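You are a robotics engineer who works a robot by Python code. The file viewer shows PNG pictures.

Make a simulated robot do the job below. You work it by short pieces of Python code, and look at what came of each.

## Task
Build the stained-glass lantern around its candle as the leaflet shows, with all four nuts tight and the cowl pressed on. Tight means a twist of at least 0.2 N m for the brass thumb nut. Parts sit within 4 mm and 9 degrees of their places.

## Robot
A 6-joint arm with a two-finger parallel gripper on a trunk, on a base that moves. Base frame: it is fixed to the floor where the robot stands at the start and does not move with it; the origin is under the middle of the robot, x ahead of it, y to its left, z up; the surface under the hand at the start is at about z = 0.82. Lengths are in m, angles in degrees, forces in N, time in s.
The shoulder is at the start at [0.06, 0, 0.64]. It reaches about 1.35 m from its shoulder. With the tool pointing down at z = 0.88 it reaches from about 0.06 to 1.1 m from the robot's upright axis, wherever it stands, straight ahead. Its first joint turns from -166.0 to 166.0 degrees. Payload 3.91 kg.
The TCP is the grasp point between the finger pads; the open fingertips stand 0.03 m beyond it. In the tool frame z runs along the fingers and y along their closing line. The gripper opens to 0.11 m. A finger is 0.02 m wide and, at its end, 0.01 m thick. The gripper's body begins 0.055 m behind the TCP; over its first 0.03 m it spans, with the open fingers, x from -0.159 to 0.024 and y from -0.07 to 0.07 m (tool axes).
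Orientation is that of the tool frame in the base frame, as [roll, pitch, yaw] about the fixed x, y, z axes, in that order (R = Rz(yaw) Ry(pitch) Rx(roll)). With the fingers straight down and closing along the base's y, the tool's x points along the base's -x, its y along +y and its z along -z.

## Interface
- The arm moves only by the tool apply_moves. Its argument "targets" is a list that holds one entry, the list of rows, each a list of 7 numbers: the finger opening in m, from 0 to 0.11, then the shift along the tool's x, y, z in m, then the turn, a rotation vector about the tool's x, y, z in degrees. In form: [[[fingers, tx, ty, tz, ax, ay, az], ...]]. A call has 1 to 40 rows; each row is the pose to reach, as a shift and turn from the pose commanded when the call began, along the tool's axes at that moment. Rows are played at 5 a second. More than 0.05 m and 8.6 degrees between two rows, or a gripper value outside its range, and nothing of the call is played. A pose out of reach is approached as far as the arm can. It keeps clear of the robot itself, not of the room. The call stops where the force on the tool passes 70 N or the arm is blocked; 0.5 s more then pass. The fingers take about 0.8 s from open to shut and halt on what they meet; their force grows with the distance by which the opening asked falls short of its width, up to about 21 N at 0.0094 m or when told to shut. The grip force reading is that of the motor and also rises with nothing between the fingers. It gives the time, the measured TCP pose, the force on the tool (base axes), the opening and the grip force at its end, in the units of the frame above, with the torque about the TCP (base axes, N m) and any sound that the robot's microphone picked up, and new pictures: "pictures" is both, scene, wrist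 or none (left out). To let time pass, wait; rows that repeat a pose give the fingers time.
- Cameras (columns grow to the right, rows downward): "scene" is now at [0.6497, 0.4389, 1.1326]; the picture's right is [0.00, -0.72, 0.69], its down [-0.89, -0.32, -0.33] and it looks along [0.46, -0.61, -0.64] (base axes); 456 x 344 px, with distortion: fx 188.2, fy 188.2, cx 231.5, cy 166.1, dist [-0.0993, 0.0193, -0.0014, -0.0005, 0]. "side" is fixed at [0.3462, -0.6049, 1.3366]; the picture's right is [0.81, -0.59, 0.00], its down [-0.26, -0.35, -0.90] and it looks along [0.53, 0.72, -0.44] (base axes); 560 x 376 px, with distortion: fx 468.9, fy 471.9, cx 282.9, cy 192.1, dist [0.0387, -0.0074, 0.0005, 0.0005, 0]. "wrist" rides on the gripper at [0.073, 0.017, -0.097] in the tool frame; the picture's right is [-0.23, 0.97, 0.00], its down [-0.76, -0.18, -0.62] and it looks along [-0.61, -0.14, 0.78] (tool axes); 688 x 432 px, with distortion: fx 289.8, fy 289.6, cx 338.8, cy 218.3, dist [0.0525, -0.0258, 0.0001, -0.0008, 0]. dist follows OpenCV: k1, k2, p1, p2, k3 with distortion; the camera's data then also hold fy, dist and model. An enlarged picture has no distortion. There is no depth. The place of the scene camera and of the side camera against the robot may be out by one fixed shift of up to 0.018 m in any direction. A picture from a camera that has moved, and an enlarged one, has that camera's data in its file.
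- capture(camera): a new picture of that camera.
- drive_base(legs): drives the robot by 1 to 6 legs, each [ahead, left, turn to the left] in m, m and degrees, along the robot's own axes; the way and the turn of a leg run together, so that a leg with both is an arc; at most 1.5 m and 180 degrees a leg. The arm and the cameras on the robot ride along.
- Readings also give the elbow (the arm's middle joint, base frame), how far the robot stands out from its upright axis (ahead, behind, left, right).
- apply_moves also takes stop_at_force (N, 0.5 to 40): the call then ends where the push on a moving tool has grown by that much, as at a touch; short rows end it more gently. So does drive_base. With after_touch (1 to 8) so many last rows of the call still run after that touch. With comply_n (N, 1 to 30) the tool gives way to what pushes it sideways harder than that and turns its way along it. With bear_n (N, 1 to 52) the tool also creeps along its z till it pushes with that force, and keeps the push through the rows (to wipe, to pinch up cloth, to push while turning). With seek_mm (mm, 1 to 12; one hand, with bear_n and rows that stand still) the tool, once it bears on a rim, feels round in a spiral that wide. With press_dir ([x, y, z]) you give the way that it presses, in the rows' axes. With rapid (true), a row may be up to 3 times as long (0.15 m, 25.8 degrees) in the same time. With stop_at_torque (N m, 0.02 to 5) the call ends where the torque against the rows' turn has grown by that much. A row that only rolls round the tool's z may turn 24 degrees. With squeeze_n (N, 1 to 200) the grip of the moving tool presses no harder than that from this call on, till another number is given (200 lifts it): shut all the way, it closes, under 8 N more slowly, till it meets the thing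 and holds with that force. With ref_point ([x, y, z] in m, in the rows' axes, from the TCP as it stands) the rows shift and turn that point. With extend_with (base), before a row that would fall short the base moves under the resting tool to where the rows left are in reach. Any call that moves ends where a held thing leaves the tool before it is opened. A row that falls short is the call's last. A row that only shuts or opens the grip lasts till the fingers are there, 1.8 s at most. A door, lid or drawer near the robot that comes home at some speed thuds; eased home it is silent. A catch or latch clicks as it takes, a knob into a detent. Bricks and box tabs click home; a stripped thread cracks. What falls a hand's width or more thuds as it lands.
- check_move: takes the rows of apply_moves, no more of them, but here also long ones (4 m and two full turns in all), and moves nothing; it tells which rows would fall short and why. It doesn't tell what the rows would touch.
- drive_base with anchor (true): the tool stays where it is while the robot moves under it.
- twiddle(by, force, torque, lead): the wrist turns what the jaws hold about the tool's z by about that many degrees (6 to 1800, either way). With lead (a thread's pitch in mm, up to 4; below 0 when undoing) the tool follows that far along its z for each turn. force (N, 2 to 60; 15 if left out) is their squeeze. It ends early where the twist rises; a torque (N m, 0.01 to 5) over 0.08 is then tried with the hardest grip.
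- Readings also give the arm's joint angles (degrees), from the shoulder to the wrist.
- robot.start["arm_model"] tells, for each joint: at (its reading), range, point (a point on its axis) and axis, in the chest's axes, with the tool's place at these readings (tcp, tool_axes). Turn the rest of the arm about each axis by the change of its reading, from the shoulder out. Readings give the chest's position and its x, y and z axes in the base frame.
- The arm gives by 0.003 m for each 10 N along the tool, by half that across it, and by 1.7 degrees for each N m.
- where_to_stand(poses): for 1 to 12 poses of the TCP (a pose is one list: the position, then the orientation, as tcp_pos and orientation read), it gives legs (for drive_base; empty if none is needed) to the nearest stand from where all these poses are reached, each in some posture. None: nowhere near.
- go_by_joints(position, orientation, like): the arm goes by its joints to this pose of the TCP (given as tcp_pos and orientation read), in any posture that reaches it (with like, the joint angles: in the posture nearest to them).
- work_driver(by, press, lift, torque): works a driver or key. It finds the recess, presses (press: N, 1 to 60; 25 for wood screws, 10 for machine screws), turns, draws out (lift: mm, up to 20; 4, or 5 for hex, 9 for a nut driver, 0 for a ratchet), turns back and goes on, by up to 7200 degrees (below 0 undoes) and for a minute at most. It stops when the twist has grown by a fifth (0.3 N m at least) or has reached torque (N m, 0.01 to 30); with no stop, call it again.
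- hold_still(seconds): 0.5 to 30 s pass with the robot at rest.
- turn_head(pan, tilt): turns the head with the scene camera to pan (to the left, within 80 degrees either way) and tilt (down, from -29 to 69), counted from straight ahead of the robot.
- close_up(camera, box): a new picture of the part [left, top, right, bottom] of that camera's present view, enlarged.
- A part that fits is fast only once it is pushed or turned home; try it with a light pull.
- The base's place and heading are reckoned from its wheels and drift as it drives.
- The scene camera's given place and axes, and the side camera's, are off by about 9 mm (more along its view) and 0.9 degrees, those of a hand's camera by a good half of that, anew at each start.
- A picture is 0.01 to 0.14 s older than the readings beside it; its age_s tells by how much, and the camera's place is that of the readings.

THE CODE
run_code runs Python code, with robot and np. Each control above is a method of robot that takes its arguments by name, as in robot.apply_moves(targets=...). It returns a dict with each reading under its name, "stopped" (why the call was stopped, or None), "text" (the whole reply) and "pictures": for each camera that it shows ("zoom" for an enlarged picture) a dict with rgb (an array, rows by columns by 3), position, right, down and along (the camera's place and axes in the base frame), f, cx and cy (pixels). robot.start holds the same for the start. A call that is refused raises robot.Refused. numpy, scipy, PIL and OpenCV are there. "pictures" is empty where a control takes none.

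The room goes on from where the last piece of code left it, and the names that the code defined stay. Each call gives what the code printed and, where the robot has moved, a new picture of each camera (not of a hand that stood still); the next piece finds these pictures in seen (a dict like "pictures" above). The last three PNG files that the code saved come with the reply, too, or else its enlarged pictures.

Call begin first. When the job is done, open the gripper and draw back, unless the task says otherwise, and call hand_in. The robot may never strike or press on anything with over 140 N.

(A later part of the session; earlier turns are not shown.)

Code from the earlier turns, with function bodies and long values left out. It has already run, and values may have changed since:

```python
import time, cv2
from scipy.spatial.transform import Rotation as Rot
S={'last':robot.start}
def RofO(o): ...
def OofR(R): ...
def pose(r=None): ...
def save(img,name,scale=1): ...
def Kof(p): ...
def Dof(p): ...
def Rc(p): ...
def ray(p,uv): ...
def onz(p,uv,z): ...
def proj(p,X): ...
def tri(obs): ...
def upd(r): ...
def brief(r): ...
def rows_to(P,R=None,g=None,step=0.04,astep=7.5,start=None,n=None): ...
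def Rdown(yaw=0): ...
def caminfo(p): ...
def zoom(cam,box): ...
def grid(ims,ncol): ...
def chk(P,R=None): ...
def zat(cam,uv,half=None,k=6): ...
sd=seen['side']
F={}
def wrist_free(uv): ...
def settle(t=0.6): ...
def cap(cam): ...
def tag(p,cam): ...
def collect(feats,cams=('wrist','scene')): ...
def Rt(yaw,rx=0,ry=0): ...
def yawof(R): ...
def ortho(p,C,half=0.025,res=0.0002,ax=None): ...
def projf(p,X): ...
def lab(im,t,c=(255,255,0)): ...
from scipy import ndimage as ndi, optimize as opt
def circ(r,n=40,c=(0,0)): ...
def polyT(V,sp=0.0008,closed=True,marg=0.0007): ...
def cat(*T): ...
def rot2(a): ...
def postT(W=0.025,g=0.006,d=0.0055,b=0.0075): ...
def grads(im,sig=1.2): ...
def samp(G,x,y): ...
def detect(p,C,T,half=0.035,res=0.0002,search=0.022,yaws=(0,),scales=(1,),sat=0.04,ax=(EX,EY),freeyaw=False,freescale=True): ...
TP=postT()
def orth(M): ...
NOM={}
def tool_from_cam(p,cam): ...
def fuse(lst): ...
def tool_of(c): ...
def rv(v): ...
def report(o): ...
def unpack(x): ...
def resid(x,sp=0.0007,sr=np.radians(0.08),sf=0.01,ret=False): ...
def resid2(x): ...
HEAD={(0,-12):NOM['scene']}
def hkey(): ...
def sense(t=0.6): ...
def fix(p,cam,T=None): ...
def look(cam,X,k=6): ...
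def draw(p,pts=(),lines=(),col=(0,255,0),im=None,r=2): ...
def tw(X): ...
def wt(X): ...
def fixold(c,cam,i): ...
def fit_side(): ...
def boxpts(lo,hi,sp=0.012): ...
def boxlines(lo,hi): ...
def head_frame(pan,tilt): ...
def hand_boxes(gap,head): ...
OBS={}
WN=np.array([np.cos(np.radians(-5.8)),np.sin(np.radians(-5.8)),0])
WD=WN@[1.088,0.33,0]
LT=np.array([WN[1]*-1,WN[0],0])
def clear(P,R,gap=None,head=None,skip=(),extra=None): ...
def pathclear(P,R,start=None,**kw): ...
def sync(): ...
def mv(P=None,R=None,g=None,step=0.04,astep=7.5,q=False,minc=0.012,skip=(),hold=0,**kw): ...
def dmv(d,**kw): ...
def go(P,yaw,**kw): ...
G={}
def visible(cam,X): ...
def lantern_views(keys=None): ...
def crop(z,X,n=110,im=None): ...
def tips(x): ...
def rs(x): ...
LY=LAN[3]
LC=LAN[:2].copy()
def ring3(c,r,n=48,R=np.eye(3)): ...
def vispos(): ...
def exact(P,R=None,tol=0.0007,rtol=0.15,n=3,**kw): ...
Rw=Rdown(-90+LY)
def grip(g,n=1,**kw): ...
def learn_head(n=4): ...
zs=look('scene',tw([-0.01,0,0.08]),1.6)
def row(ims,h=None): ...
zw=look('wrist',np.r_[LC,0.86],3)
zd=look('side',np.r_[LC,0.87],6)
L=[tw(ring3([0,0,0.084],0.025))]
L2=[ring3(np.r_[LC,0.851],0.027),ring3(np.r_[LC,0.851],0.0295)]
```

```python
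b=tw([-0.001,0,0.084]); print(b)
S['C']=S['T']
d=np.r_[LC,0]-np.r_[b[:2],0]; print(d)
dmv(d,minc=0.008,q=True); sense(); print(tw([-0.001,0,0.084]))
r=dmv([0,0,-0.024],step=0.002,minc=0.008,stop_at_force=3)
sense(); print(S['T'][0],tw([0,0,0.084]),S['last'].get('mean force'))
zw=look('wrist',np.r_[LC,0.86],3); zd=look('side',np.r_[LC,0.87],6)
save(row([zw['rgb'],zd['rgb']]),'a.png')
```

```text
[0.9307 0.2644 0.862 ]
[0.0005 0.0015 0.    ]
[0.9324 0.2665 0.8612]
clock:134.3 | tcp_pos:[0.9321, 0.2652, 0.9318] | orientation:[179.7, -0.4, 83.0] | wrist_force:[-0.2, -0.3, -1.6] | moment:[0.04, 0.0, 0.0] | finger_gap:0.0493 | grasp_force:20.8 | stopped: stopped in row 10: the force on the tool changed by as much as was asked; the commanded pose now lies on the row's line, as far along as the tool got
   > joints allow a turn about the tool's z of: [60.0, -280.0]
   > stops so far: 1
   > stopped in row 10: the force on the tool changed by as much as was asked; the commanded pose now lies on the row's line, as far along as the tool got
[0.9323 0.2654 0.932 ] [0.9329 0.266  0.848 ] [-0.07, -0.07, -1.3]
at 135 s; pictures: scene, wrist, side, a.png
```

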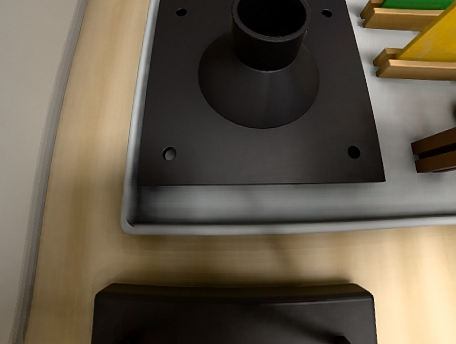

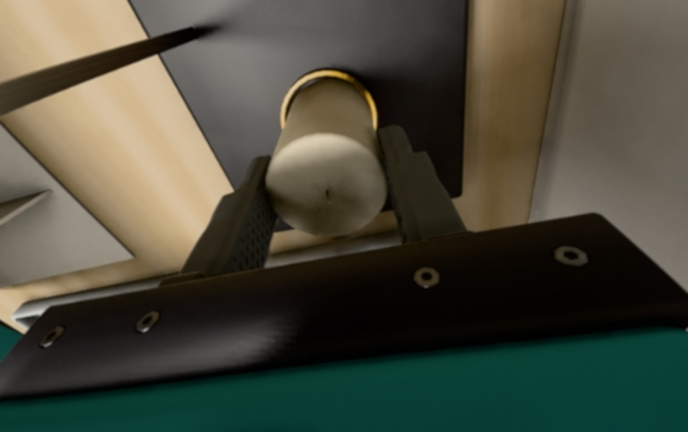

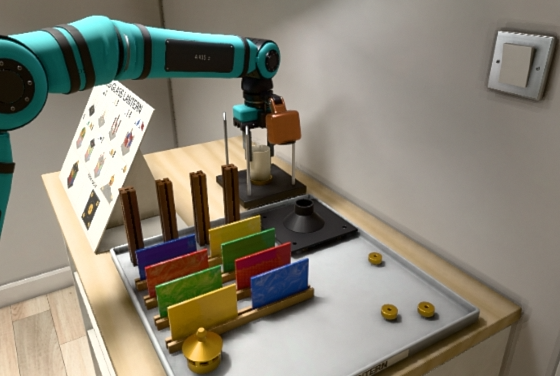

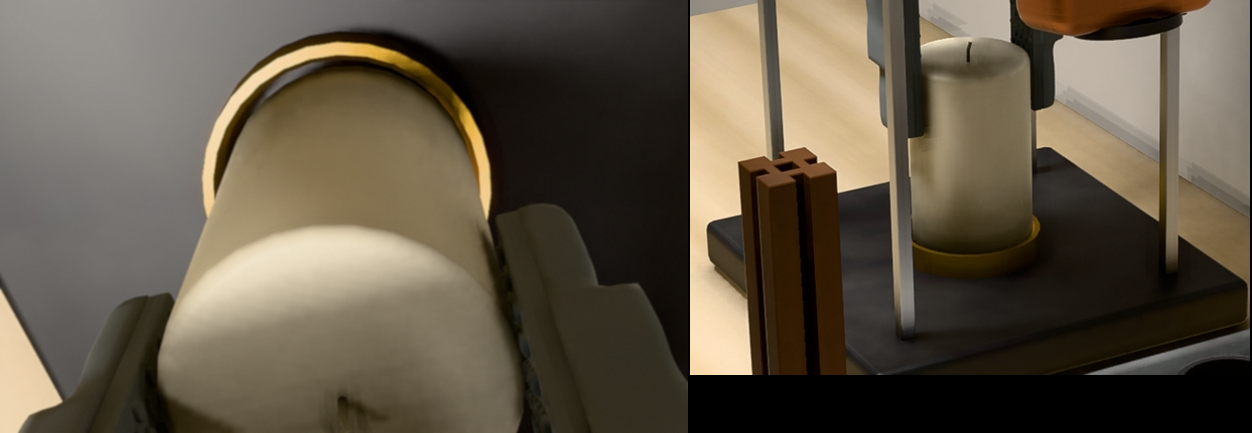

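```python
S['C']=S['T']
dmv([-0.0016,0,0.0005],minc=0.008,q=True); sense(); print(tw([-0.001,0,0.084]))
r=dmv([0,0,-0.011],step=0.001,minc=0.008,stop_at_force=3)
sense(); print(S['T'][0],tw([0,0,0.084]),S['last'].get('mean force'))
zw=look('wrist',np.r_[LC,0.86],3); zd=look('side',np.r_[LC,0.87],6)
save(row([zw['rgb'],zd['rgb']]),'a.png')
```

```text
[0.9313 0.2658 0.848 ]
clock:138.8 | tcp_pos:[0.9306, 0.2662, 0.925] | orientation:[179.6, -0.5, 83.2] | wrist_force:[1.0, 0.0, -1.5] | moment:[0.01, -0.04, 0.0] | finger_gap:0.0493 | grasp_force:20.6 | stopped: stopped in row 11: the force on the tool changed by as much as was asked; the commanded pose now lies on the row's line, as far along as the tool got
   > joints allow a turn about the tool's z of: [60.0, -280.0]
   > stops so far: 1
   > stopped in row 11: the force on the tool changed by as much as was asked; the commanded pose now lies on the row's line, as far along as the tool got
[0.9307 0.2662 0.9248] [0.9315 0.2668 0.8408] [0.5, 0.29, -1.43]
at 139 s; pictures: scene, wrist, side, a.png
```

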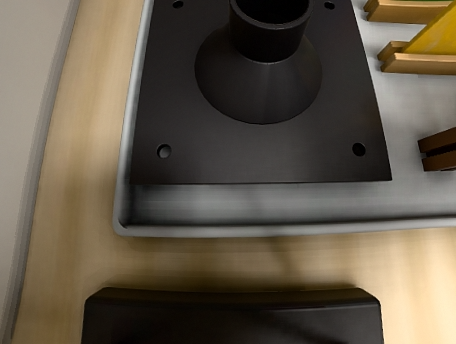

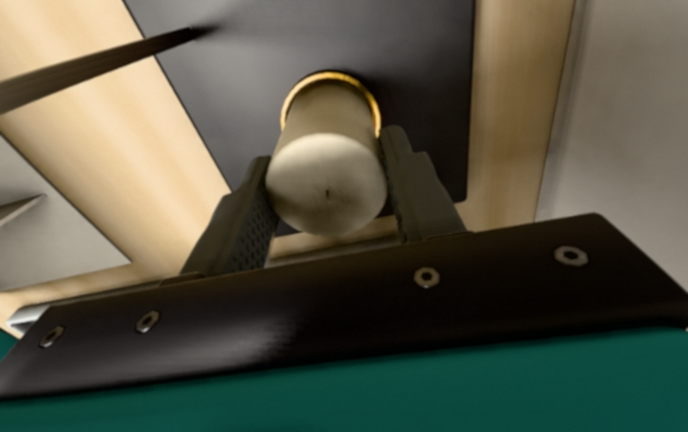

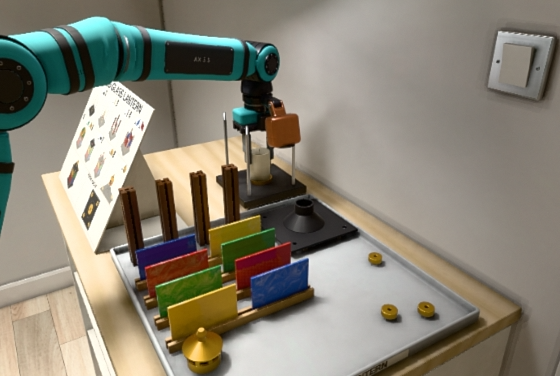

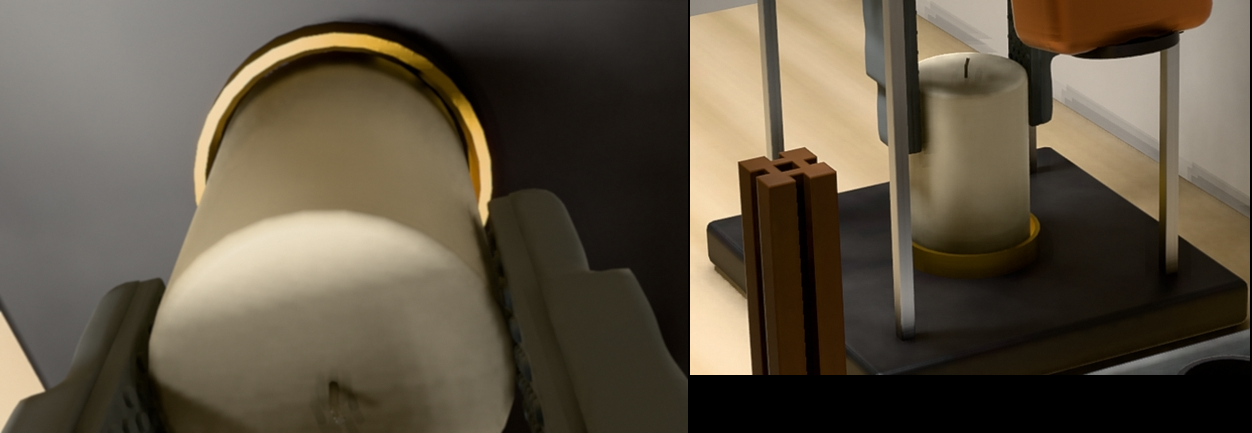

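```python
grip(0.066,2); S['held']=None; sync()
dmv([0,0,0.135],minc=0.008,step=0.025)
OBS['candle']=(LC[0],LC[1],0.026,0.93)
sense(); zd=look('side',np.r_[LC,0.87],6); zw=look('wrist',np.r_[LC,0.88],4)
save(row([zw['rgb'],zd['rgb']]),'a.png')
print(clear(*S['C'],head=(79,-28))[:2],clear(*S['C'],head=(-79,-28))[:2])
r=upd(robot.turn_head(pan=-79,tilt=-28)); pa=r['pictures']['scene']; caminfo(pa)
r=upd(robot.turn_head(pan=79,tilt=-28)); pb=r['pictures']['scene']; caminfo(pb)
save(row([pa['rgb'],pb['rgb']]),'b.png',1.6)
```

```text
clock:140.2 | tcp_pos:[0.9314, 0.2638, 0.9258] | orientation:[179.6, -0.3, 83.3] | wrist_force:[0.4, -0.6, 0.4] | moment:[-0.03, -0.02, -0.02] | finger_gap:0.0661 | grasp_force:0.1 | stopped: None
   > mean force: [0.23, -0.04, -0.08]
   > joints allow a turn about the tool's z of: [60.0, -280.0]
   > stops so far: 1
clock:142.4 | tcp_pos:[0.9305, 0.2659, 1.0588] | orientation:[179.6, -0.3, 83.3] | wrist_force:[0.5, 0.5, 0.5] | moment:[0.01, 0.03, -0.02] | finger_gap:0.0661 | grasp_force:0.1 | stopped: None
   > joints allow a turn about the tool's z of: [60.0, -280.0]
   > stops so far: 1
[(0.051, 'Rnr', 'f2'), (0.052, 'Rfr', 'f1')] [(0.051, 'Rnr', 'f2'), (0.052, 'Rfr', 'f1')]
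pos [0.8176 0.1143 1.1694] along [-0.9151 -0.3623 -0.1768] right [-0.1964  0.0177  0.9804] | tool: pos [-0.1632 -0.0937 -0.1122] along [-0.4675 -0.8678  0.1683] right [-0.0002 -0.1903 -0.9818]
pos [1.0025 0.0921 1.1705] along [ 0.8055 -0.5687 -0.1663] right [-0.1832  0.0279 -0.9827] | tool: pos [-0.1636  0.0926 -0.112 ] along [-0.4717  0.8652  0.1699] right [ 0.0012 -0.1921  0.9814]
at 148 s; pictures: scene, wrist, side, a.png, b.png
```

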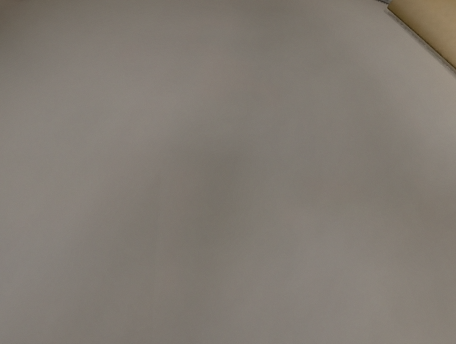

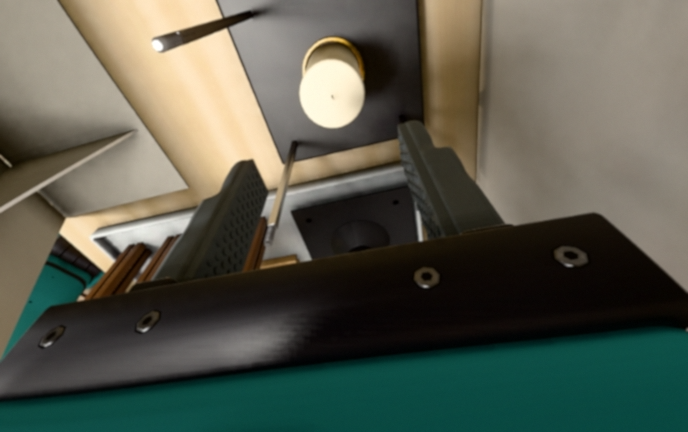

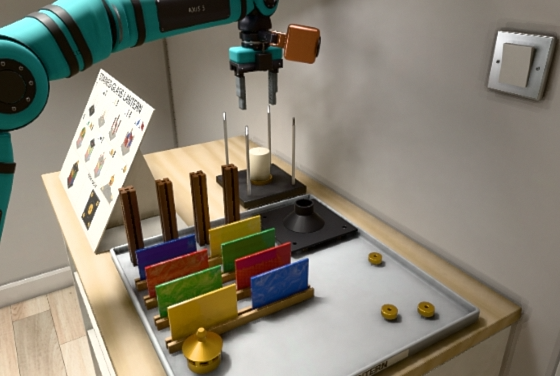

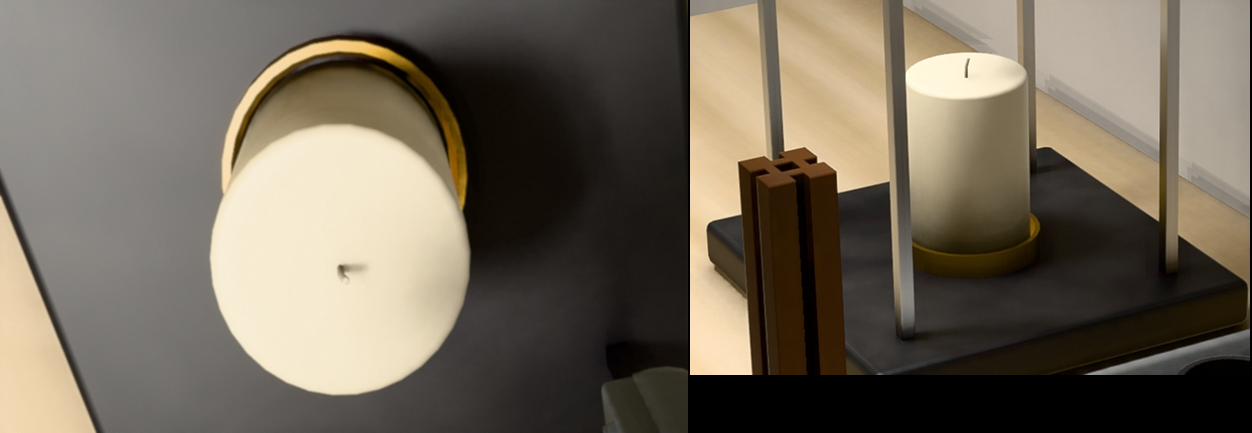

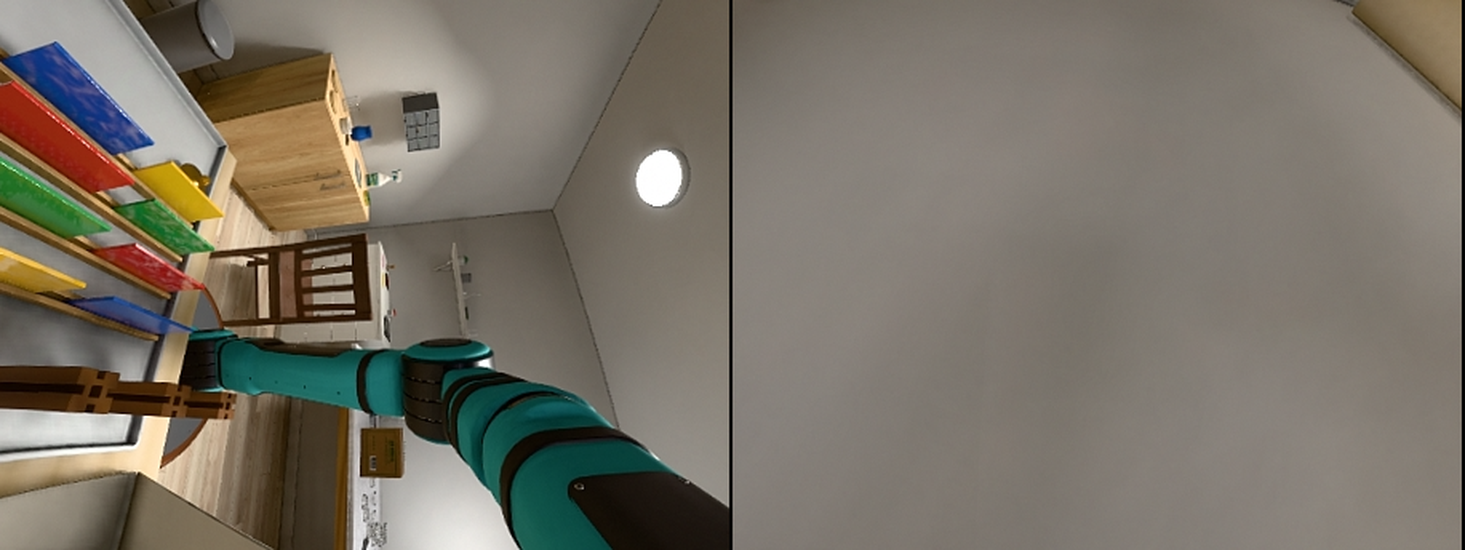

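```python
mv([0.85,0.15,1.07],q=True); mv([0.70,0.05,1.07],q=True); 
r=mv([0.46,0.05,1.08],Rot.from_euler('y',-20,degrees=True).as_matrix()@Rw,pictures='scene')
p=r['pictures']['scene']; caminfo(p)
im=draw(p,[[0.84,0.015,1.34],[0.84,0.015,1.40],[0.6,0.03,1.36]],r=3)
save(np.rot90(im,-1),'a.png',2)
```

```text
clock:153.9 | tcp_pos:[0.4609, 0.049, 1.0797] | orientation:[160.1, -2.3, 83.6] | wrist_force:[0.0, 0.4, 0.7] | moment:[0.01, 0.0, -0.02] | finger_gap:0.0661 | grasp_force:0.3 | stopped: None
   > joints allow a turn about the tool's z of: [70.0, -260.0]
   > stops so far: 1
pos [ 0.4908 -0.1243  1.2097] along [ 0.8138 -0.5694  0.1165] right [ 0.1573  0.0228 -0.9873] | tool: pos [-0.1635  0.0926 -0.1118] along [-0.4701  0.8662  0.1695] right [ 0.0005 -0.1917  0.9815]
at 154 s; pictures: scene, wrist, side, a.png
```

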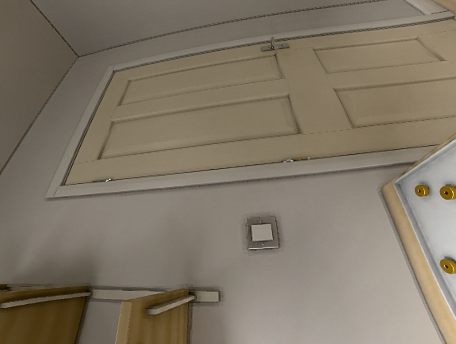

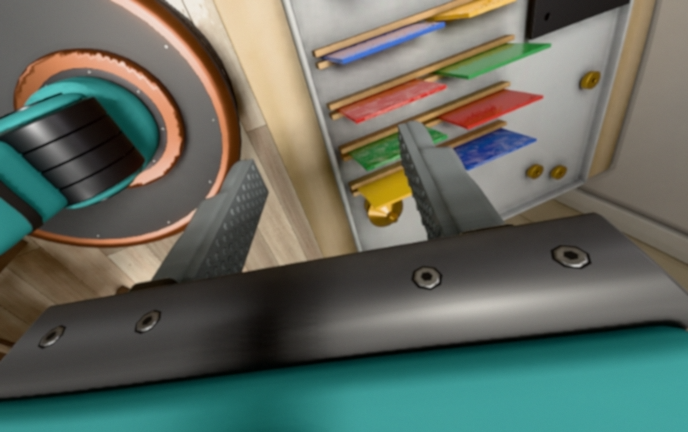

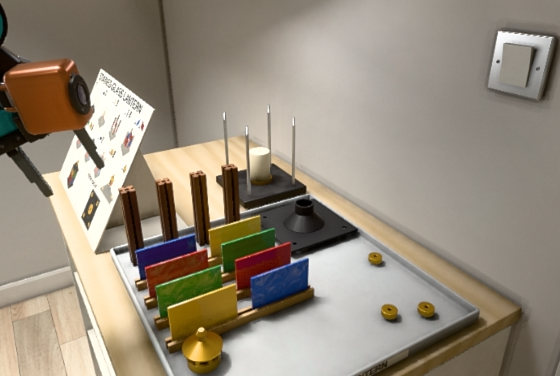

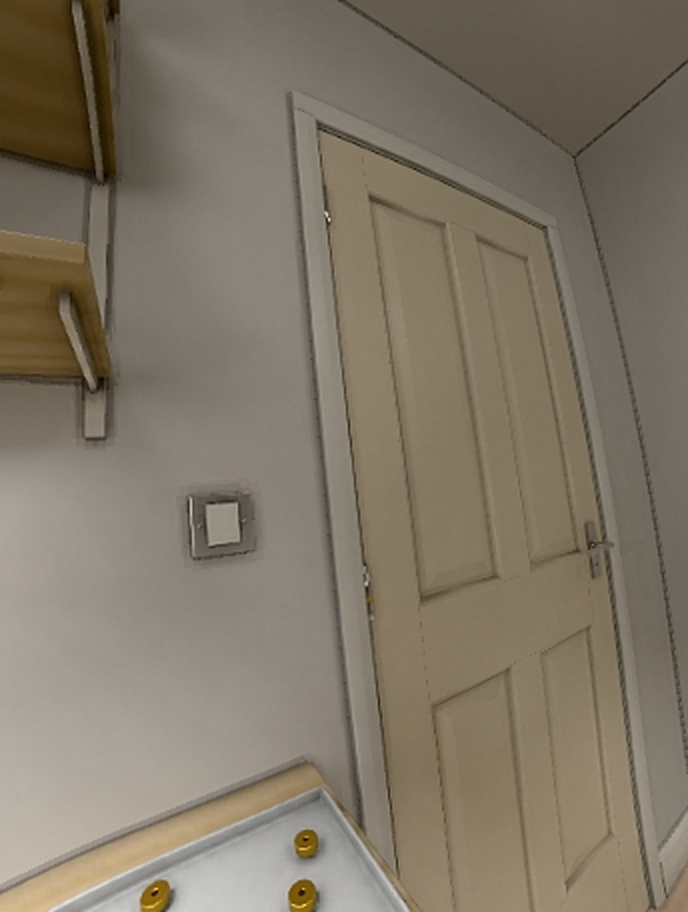

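```python
upd(robot.turn_head(pan=79,tilt=15)); sense(); A1=S['s']; 
A1z=fix(zoom('scene',[40,40,300,300]),'scene')
Rv=S['C'][1]
mv([0.46,-0.12,1.0],Rv,q=True); upd(robot.turn_head(pan=79,tilt=30)); sense(); A2=S['s']
A2z=fix(zoom('scene',[40,40,300,300]),'scene')
save(row([A1['rgb'],A2['rgb']]),'a.png',1.7)
```

```text
at 159 s; pictures: scene, wrist, side, a.png
```

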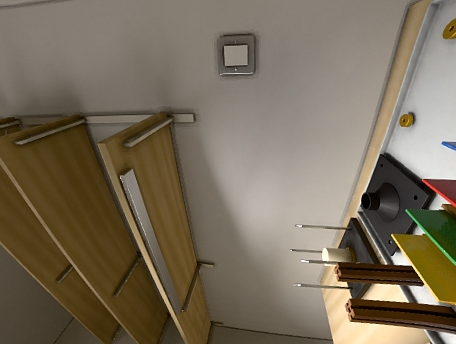

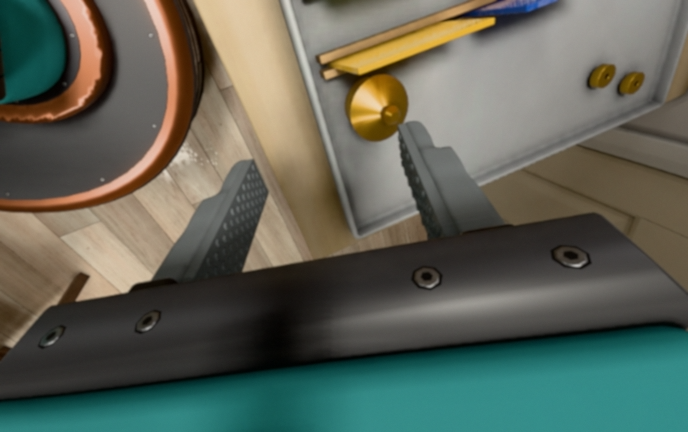

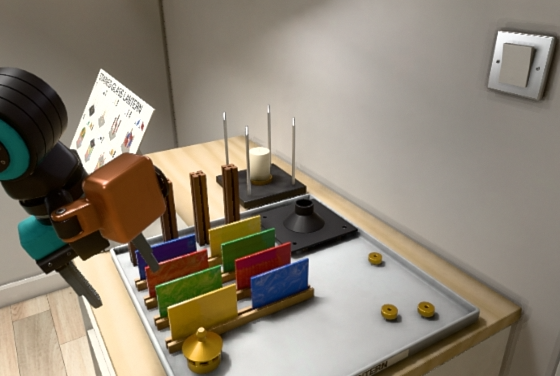

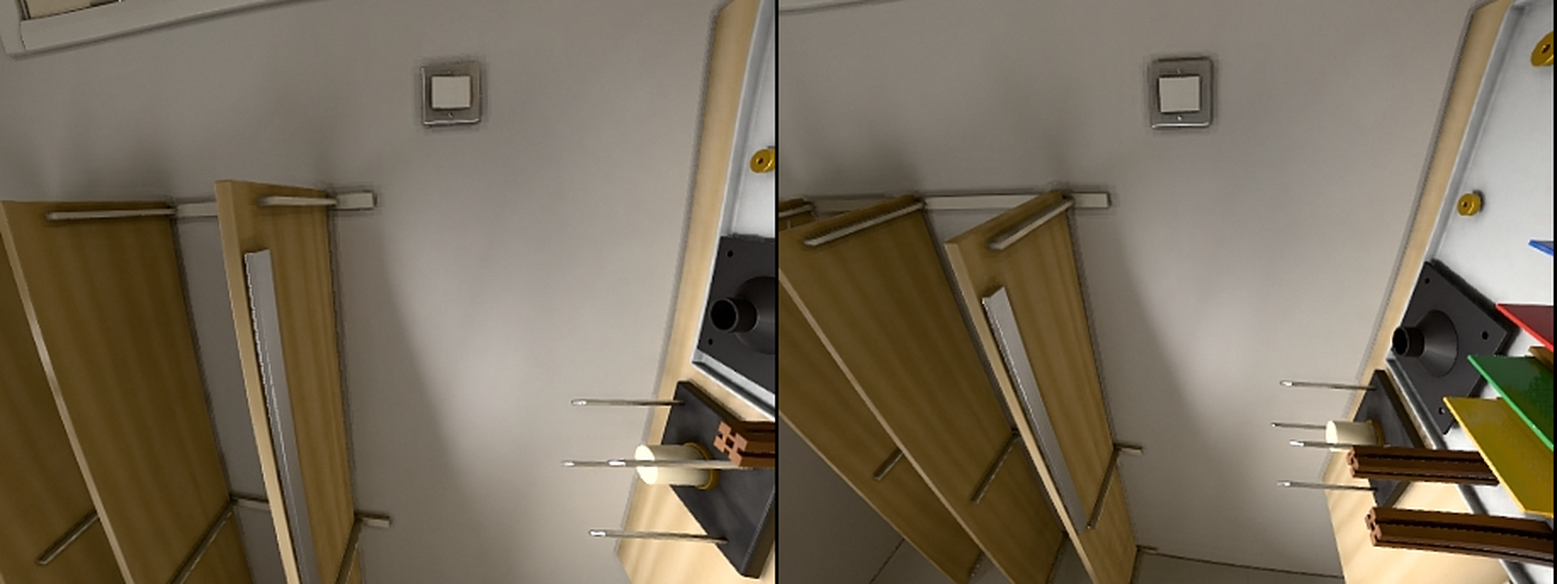

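```python
save(row([A1z['rgb'],A2z['rgb']]),'a.png',1.3)
k=1.7;o2=458*1.7
for nm,a,b in [('shelf corner',(231,182),(958,243)),('lamp f',(249,255),(984,298)),('lamp b',(270,251),(1003,288)),('bracket',(262,203),(993,248)),('rail end',(374,200),(1110,200)),('rail2 end',(390,522),(1141,450)),('switch',(451,92),(1179,93))]:
    X,e=tri([(A1,np.array(a)/k),(A2,(np.array(b)-[o2,0])/k)]); print(nm,X,e,'wall dist',WD-X@WN)
z=fix(zat('scene',(150,260),k=3),'scene'); save(z['rgb'],'b.png',1.5)
```

```text
shelf corner [ 0.7903 -0.1073  1.4037] [array([-0.1, -0. ]), array([0.1, 0. ])] wall dist 0.25202189669301567
lamp f [ 0.7997 -0.0379  1.3964] [array([-0.5, -0.2]), array([0.5, 0.1])] wall dist 0.24968835479006246
lamp b [ 0.8237 -0.0406  1.387 ] [array([-0.4, -0.2]), array([0.4, 0.1])] wall dist 0.2254670052790243
bracket [ 0.8287 -0.0904  1.3941] [array([0.5, 0.2]), array([-0.5, -0.1])] wall dist 0.21553446107590213
rail end [ 1.0402 -0.1131  1.3186] [array([0.3, 0.1]), array([-0.3, -0.1])] wall dist 0.002741280525023093
rail2 end [1.1039 0.5769 1.3185] [array([-0.4, -0.4]), array([0.3, 0.3])] wall dist 0.009089711491635732
switch [ 1.0191 -0.2681  1.1943] [array([-0.3, -0.2]), array([0.3, 0.2])] wall dist 0.008079049552250694
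at 159 s; pictures: a.png, b.png
```

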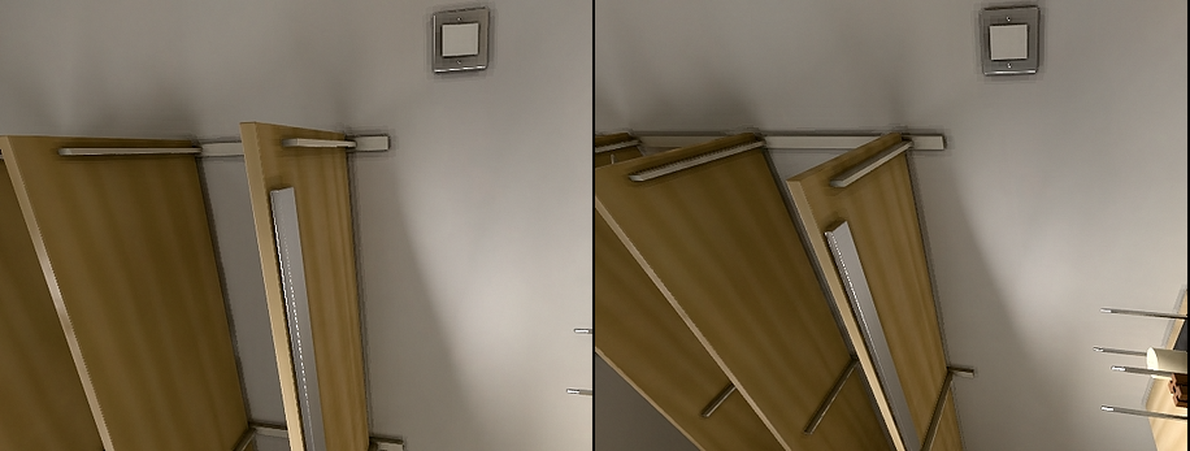

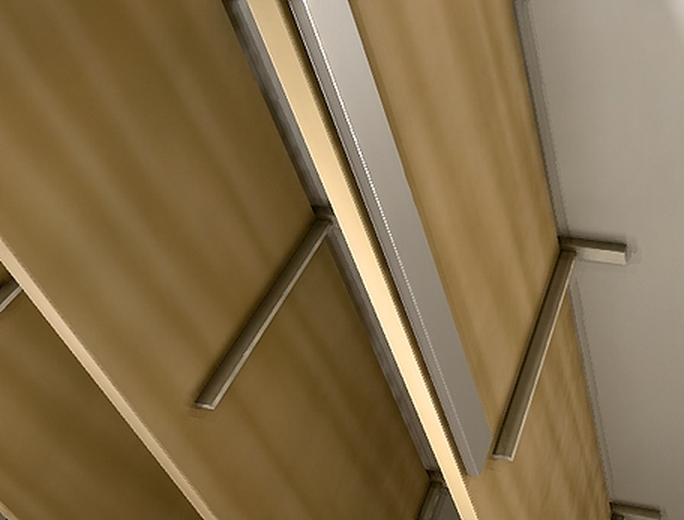

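```python
_clear=clear
def ceil_clear(P,R):
    c=P-R[:,2]*0.205; wd=WD-c@WN; b=c@LT
    def bd(w0,w1,b0,b1,z0): return np.linalg.norm([max(w0-wd,wd-w1,0),max(b0-b-0.06,b-0.06-b1,0)*5,max(z0-c[2],0)])-0.05
    return min(bd(-1,0.255,-0.04,2,1.403),bd(0.222,0.252,0.035,0.66,1.387),bd(-1,0.218,-0.025,0.005,1.375))
def clear(P,R,**kw):
    # the ceiling is given 0.004 m of allowance, since its limit was proven by earlier passes
    return sorted(_clear(P,R,**kw)+[(round(float(ceil_clear(P,R))+0.004,3),'ceiling','wrist')])
print(ceil_clear(np.array([0.84,0.015,1.1375]),Rw),ceil_clear(np.array([0.83,0.07,1.123]),Rw),ceil_clear(np.array([0.93,0.36,1.139]),Rw))
mv([0.52,-0.05,1.10],Rw,q=True); upd(robot.turn_head(pan=0,tilt=-12))
Rp=Rdown(-6)
go([0.62,0.08,1.11],-6,q=True); sense()
LF=np.array([0.655,0.212,1.09])
z1=look('side',LF,4); z2=look('wrist',[0.60,0.22,1.0],2); z3=look('side',[0.52,0.23,0.83],4)
save(row([z1['rgb'],z2['rgb'],z3['rgb']]),'a.png')
PV=[]
for k in ['P1','P2','P3','P4']:
    for cam in('wrist','scene'):
        if visible(cam,F[k]):
            z=look(cam,F[k],5); d=detect(z,F[k],TP,half=0.02,res=0.0001,search=0.003,yaws=(-6,),freeyaw=True,sat=0.02); PV.append(d['vis']); print(k,cam,d['X'],round(d['yaw'],2),round(d['scale'],3),round(d['score'],2))
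save(grid(PV,3),'b.png')
```

```text
-0.004936789745290424 0.008999999999999939 0.008999999999999939
P1 wrist [0.7573 0.1126 0.9756] -5.98 0.955 0.51
P1 scene [0.7586 0.1126 0.9756] -6.09 0.935 0.32
P2 wrist [0.6928 0.1196 0.9757] -6.36 0.931 0.22
P2 scene [0.6943 0.1194 0.9757] -6.03 0.934 0.35
P3 wrist [0.6287 0.1265 0.9757] -5.97 0.937 0.39
at 167 s; pictures: scene, wrist, side, a.png, b.png
```

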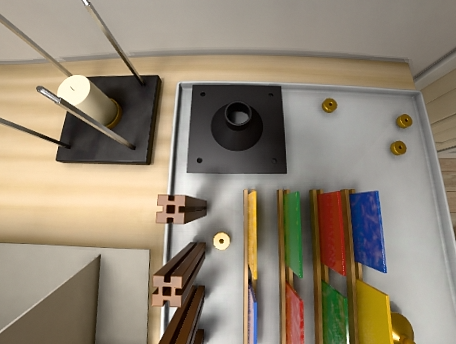

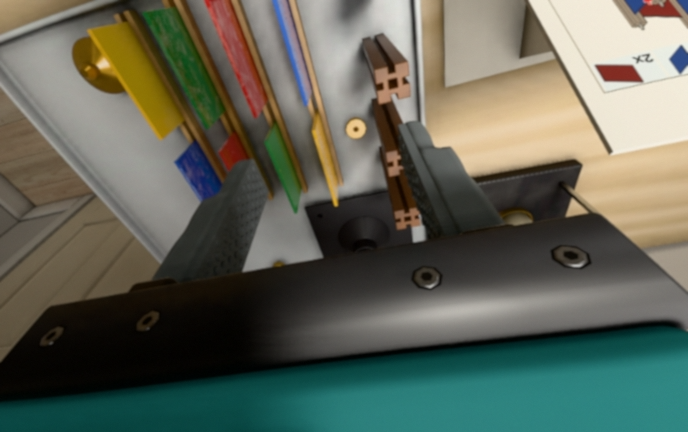

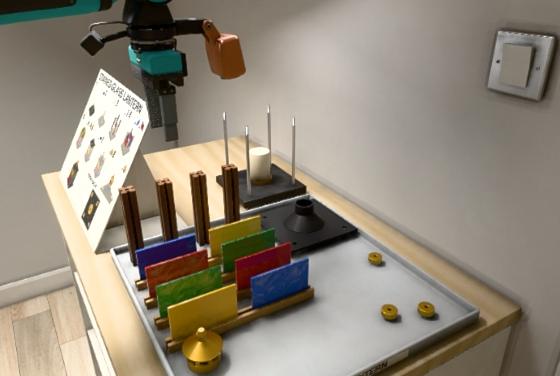

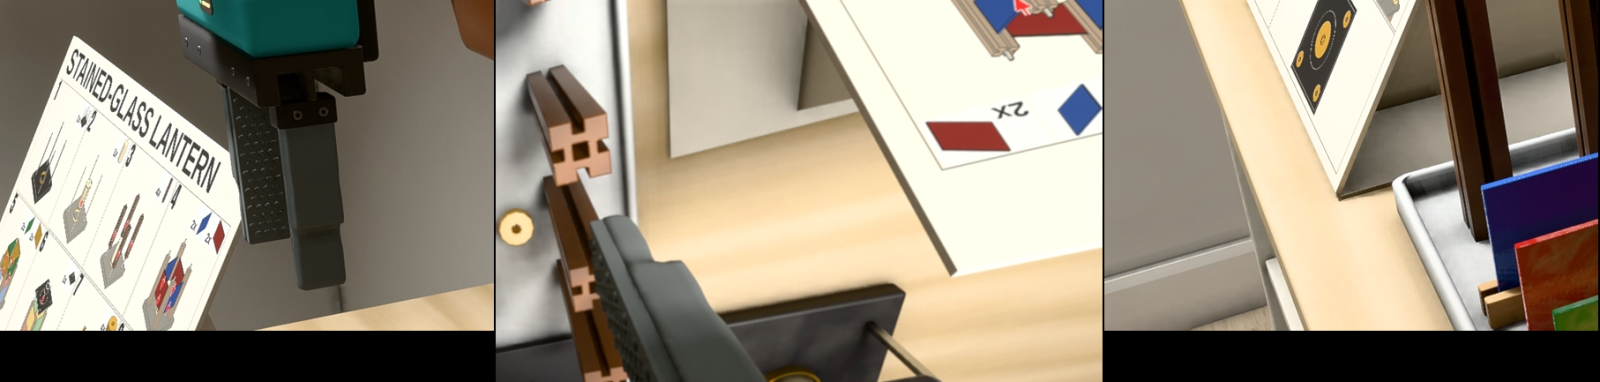

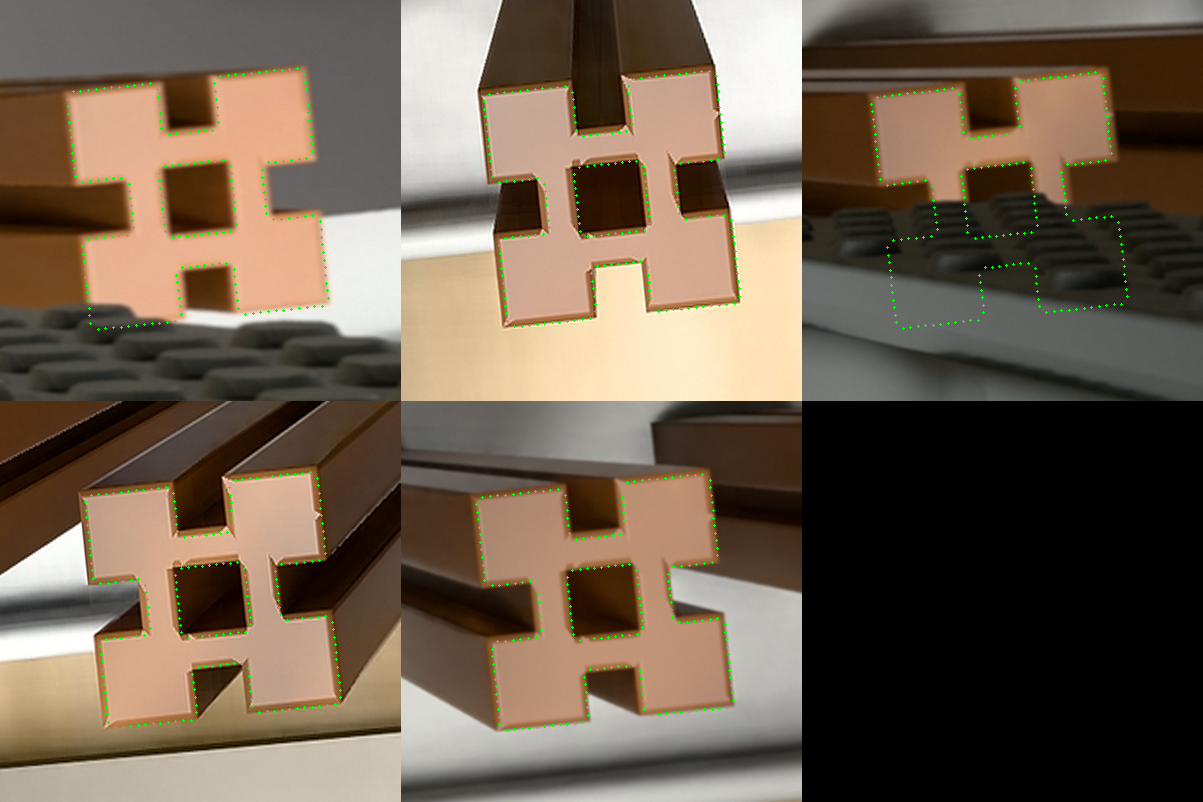

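```python
X,e=tri([(z2,(518.5,310.7)),(fix(sd,'side'),(155,109))]); print(X,e,X@LT,X@WN)
X=onz(z3,((1340/0.882)-562-690,199/0.882),0.82); print(X,X@LT,X@WN)
TP=postT(0.024,0.0052,0.0055,0.007)
def pick_post(k):
    X=F[k]
    go([X[0],X[1],1.03],-6,g=0.042,q=True)
    exact([X[0],X[1],1.02],Rp,tol=0.0008,n=2)
    r=mv([X[0],X[1],0.9337],Rp,skip=(k,),minc=0.006,stop_at_force=4,q=True)
    if r['stopped']: return r
    exact([X[0],X[1],0.9337],Rp,tol=0.0008,n=1,skip=(k,),minc=0.006)
    print('post top in tool',wt(X))
pick_post('P1')
```

```text
[0.6579 0.2004 1.085 ] [array([0.1, 4.5]), array([-0.4,  0.3])] 0.2658229368409155 0.6343234595344747
[0.5091 0.2163 0.82  ] 0.2666473621357903 0.48463063494890124
at [0.7573 0.1131 1.0202] err mm [-0.2  0.4  0.2] deg [ 0.32 -0.24 -0.33]
at [0.7568 0.1124 0.9346] err mm [-0.8 -0.3  0.9] deg [-0.17 -0.16  0.21]
post top in tool [-0.0008  0.0003 -0.041 ]
at 177 s; pictures: scene, wrist, side
```

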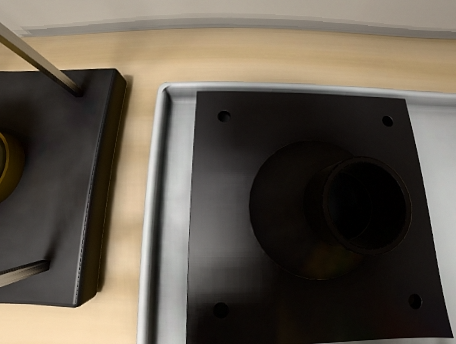

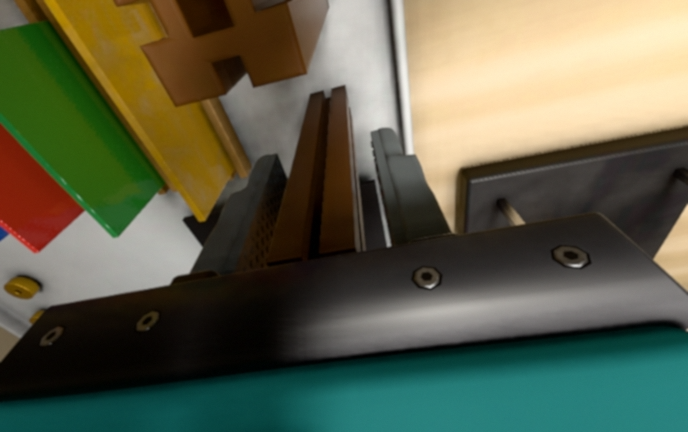

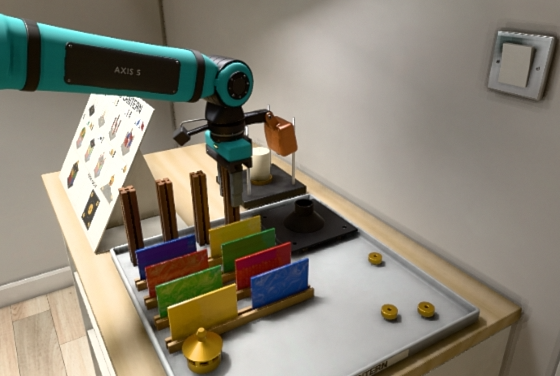

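```python
def lift_post(k):
    grip(0.028); r=grip(0.0,2)
    OBS.pop(k,None)
    r=dmv([0,0,0.03],minc=None,step=0.005,stop_at_force=8)
    if r['stopped']: return r
    mv(np.r_[S['C'][0][:2],1.115],minc=0.006,q=True)
    S['held']=((-0.012,-0.012,-0.04),(0.012,0.012,0.111))
    upd(robot.turn_head(pan=0,tilt=10)); sense(1.0); print('weight',S['last'].get('mean force'))
def postV(W=0.024,g=0.0052,d=0.0055):
    h=W/2; side=[(h,-h),(h,-g/2),(h-d,-g/2),(h-d,g/2),(h,g/2)]
    return np.vstack([np.array(side)@rot2(90*i).T for i in range(4)])
def post_lines(b,top=(0,0,-0.04),yaw=0):
    V=postV()@rot2(yaw).T; V3=np.c_[V,0*V[:,0]]; B=V3+b; T=V3+top
    return [tw(np.vstack([B,B[:1]]))]+[tw([B[i],T[i]]) for i in(0,5,10,15)]
lift_post('P1')
b=np.array([-0.0008,0,0.110])
zw=look('wrist',tw([0.005,0,0.09]),5); zs=look('scene',tw([-0.01,0,0.1]),4); zd=look('side',tw([0,0,0.09]),6)
save(row([draw(z,lines=post_lines(b)) for z in(zw,zs,zd)]),'a.png')
save(row([z['rgb'] for z in(zw,zs,zd)]),'b.png')
```

```text
clock:178.0 | tcp_pos:[0.7567, 0.1117, 0.9337] | orientation:[-179.9, 0.1, 174.2] | wrist_force:[0.1, 0.2, -0.2] | moment:[0.02, 0.02, 0.01] | finger_gap:0.0282 | grasp_force:0.1 | stopped: None
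   > mean force: [0.18, -0.17, -0.31]
   > joints allow a turn about the tool's z of: [160.0, -180.0]
   > stops so far: 1
clock:178.8 | tcp_pos:[0.7567, 0.112, 0.9337] | orientation:[-180.0, 0.1, 174.2] | wrist_force:[-0.4, 0.8, 1.1] | moment:[0.04, -0.02, 0.01] | finger_gap:0.0238 | grasp_force:21.3 | stopped: None
   > mean force: [0.2, 0.41, 0.1]
   > joints allow a turn about the tool's z of: [160.0, -180.0]
   > stops so far: 1
clock:180.7 | tcp_pos:[0.7564, 0.1106, 0.9634] | orientation:[-179.9, 0.1, 174.2] | wrist_force:[0.7, -0.4, 0.5] | moment:[-0.01, -0.04, -0.03] | finger_gap:0.0238 | grasp_force:20.8 | stopped: None
   > joints allow a turn about the tool's z of: [160.0, -180.0]
   > stops so far: 1
weight [-0.23, 0.09, -0.73]
at 184 s; pictures: scene, wrist, side, a.png, b.png
```

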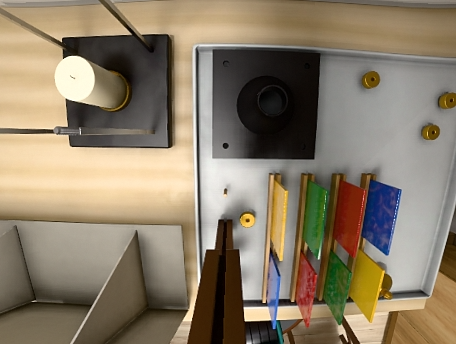

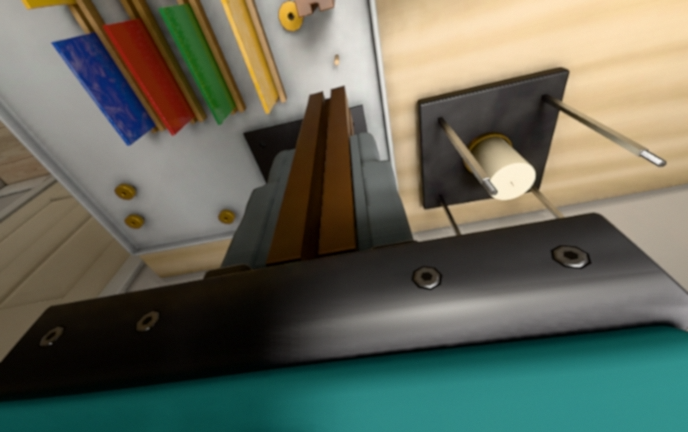

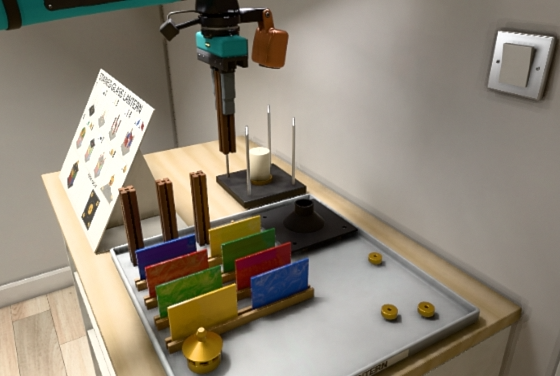

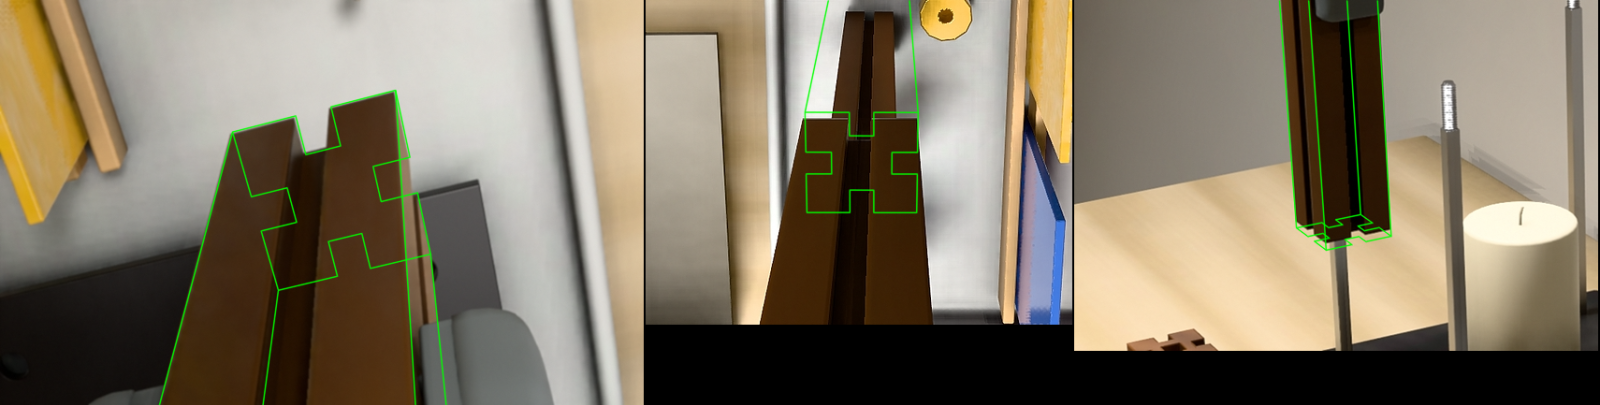

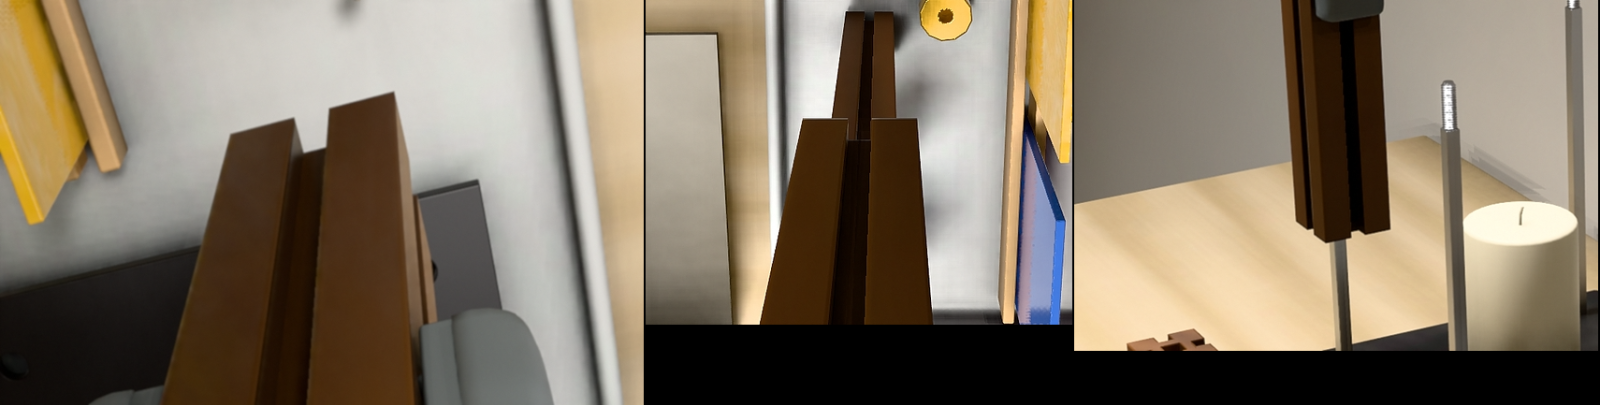

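```python
def fit3d(views,segs,x0,prior,rng=(10,5,2.5),sp=0.001,ret_vis=True,wts=None):
    # segs(x,view) -> list of (A,B) world segments; edges are sought along the normals
    x=np.array(x0,float); Gs=[grads(z['rgb'],1.0) for z in views]
    def pts(x,z,ns=None):
        P=[];T=[];nn=[]
        for i,(A,B) in enumerate(segs(x,z)):
            n=ns[i] if ns else int(np.clip(np.linalg.norm(B-A)/sp,2,25)); nn.append(n)
            t=(np.arange(n)+0.5)/n; X=A+(B-A)*t[:,None]; P.append(X); T.append(np.tile((B-A)/np.linalg.norm(B-A),(n,1)))
        return np.vstack(P),np.vstack(T),nn
    for rg in rng:
        M=[]
        for z,(gx,gy) in zip(views,Gs):
            X,T,ns=pts(x,z); u=projf(z,X); t=projf(z,X+T*1e-4)-u; t/=np.linalg.norm(t,axis=1)[:,None]; n=np.c_[t[:,1],-t[:,0]]
            s=np.arange(-rg,rg+0.01,0.25); q=u[:,None]+n[:,None]*s[None,:,None]
            g=np.linalg.norm(samp(gx,q[...,0],q[...,1])*n[:,None,:1]+samp(gy,q[...,0],q[...,1])*n[:,None,1:],axis=-1)
            j=(g*np.exp(-0.5*(s/(1.5*rg))**2)).argmax(1); gm=g[np.arange(len(j)),j]
            H,W=z['rgb'].shape[:2]; ok=(u[:,0]>3)&(u[:,0]<W-4)&(u[:,1]>3)&(u[:,1]<H-4)&(j>0)&(j<len(s)-1)&(gm>0.015)
            mm=((X-z['position'])@z['along'])/z['f']*1000
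            M.append((q[np.arange(len(j)),j],n,ok*np.minimum(gm/0.06,1)*mm*(wts or {}).get(z['cam'],1),ns))
        def rs(x):
            return np.concatenate([((projf(z,pts(x,z,ns)[0])-q)*n).sum(1)*w/0.2 for z,(q,n,w,ns) in zip(views,M)]+[(x-x0)/np.array(prior)])
        o=opt.least_squares(rs,x,loss='soft_l1',x_scale=np.array(prior)); x=o.x
    vis=[draw(z,lines=[np.array(sg) for sg in segs(x,z)]) for z in views]
    return x,np.sqrt(np.mean(o.fun**2))*0.2,vis
def twz(z,X): P,R=z['T']; return P+np.array(X)@R.T
def post_segs(x,z):
    sx=1 if z['cam']=='wrist' else -1; h=0.012; out=[]
    f=lambda a,b,up:twz(z,[x[0]+a+up*x[3],x[1]+b+up*x[4],x[2]-up])
    for sy in(-1,1):
        out+=[(f(sx*h,sy*0.0032,0),f(sx*h,sy*0.0114,0))]*2
        if not(z['cam']=='wrist' and sy==1): out.append((f(sx*h,sy*h,0.002),f(sx*h,sy*h,0.05)))
    if z['cam']=='wrist': out.append((f(h,h,0.002),f(h,h,0.02)))
    return out
def measure_post():
    zw=look('wrist',tw([0.005,0,0.09]),5); zs=look('scene',tw([-0.01,0,0.1]),4)
    x,e,vis=fit3d([zw,zs],post_segs,[0,0,0.1085,0,0],[0.003,0.003,0.004,0.004,0.003])
    print('post bottom in tool mm',(x[:3]*1000).round(2),'lean',x[3:].round(4),'rms',round(e,2)); S['pb']=x[:3]; return vis
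vis=measure_post(); save(row(vis),'a.png')
print(clear(np.r_[G['fl'][:2],1.122],Rw,extra=S['held'],skip=('R',))[:3])
print(clear(np.r_[G['fl'][:2],0.958],Rw,head=(-79,-28),skip=('Rfl',))[:4])
print(clear(np.r_[G['fl'][:2],0.958],Rdown(90+LY),head=(0,-12),skip=('Rfl',))[:4])
```

```text
post bottom in tool mm [ -0.49   0.1  108.06] lean [0.0073 0.003 ] rms 0.09
[(0.018, 'wall', 'body'), (0.03, 'ceiling', 'wrist'), (0.091, 'candle', 'held')]
[(0.018, 'wall', 'body'), (0.037, 'Rnr', 'head'), (0.039, 'Rfr', 'head'), (0.045, 'candle', 'f2')]
[(0.018, 'wall', 'body'), (0.045, 'Rfr', 'wcam'), (0.045, 'candle', 'f1'), (0.046, 'Rnl', 'body')]
at 184 s; pictures: a.png
```

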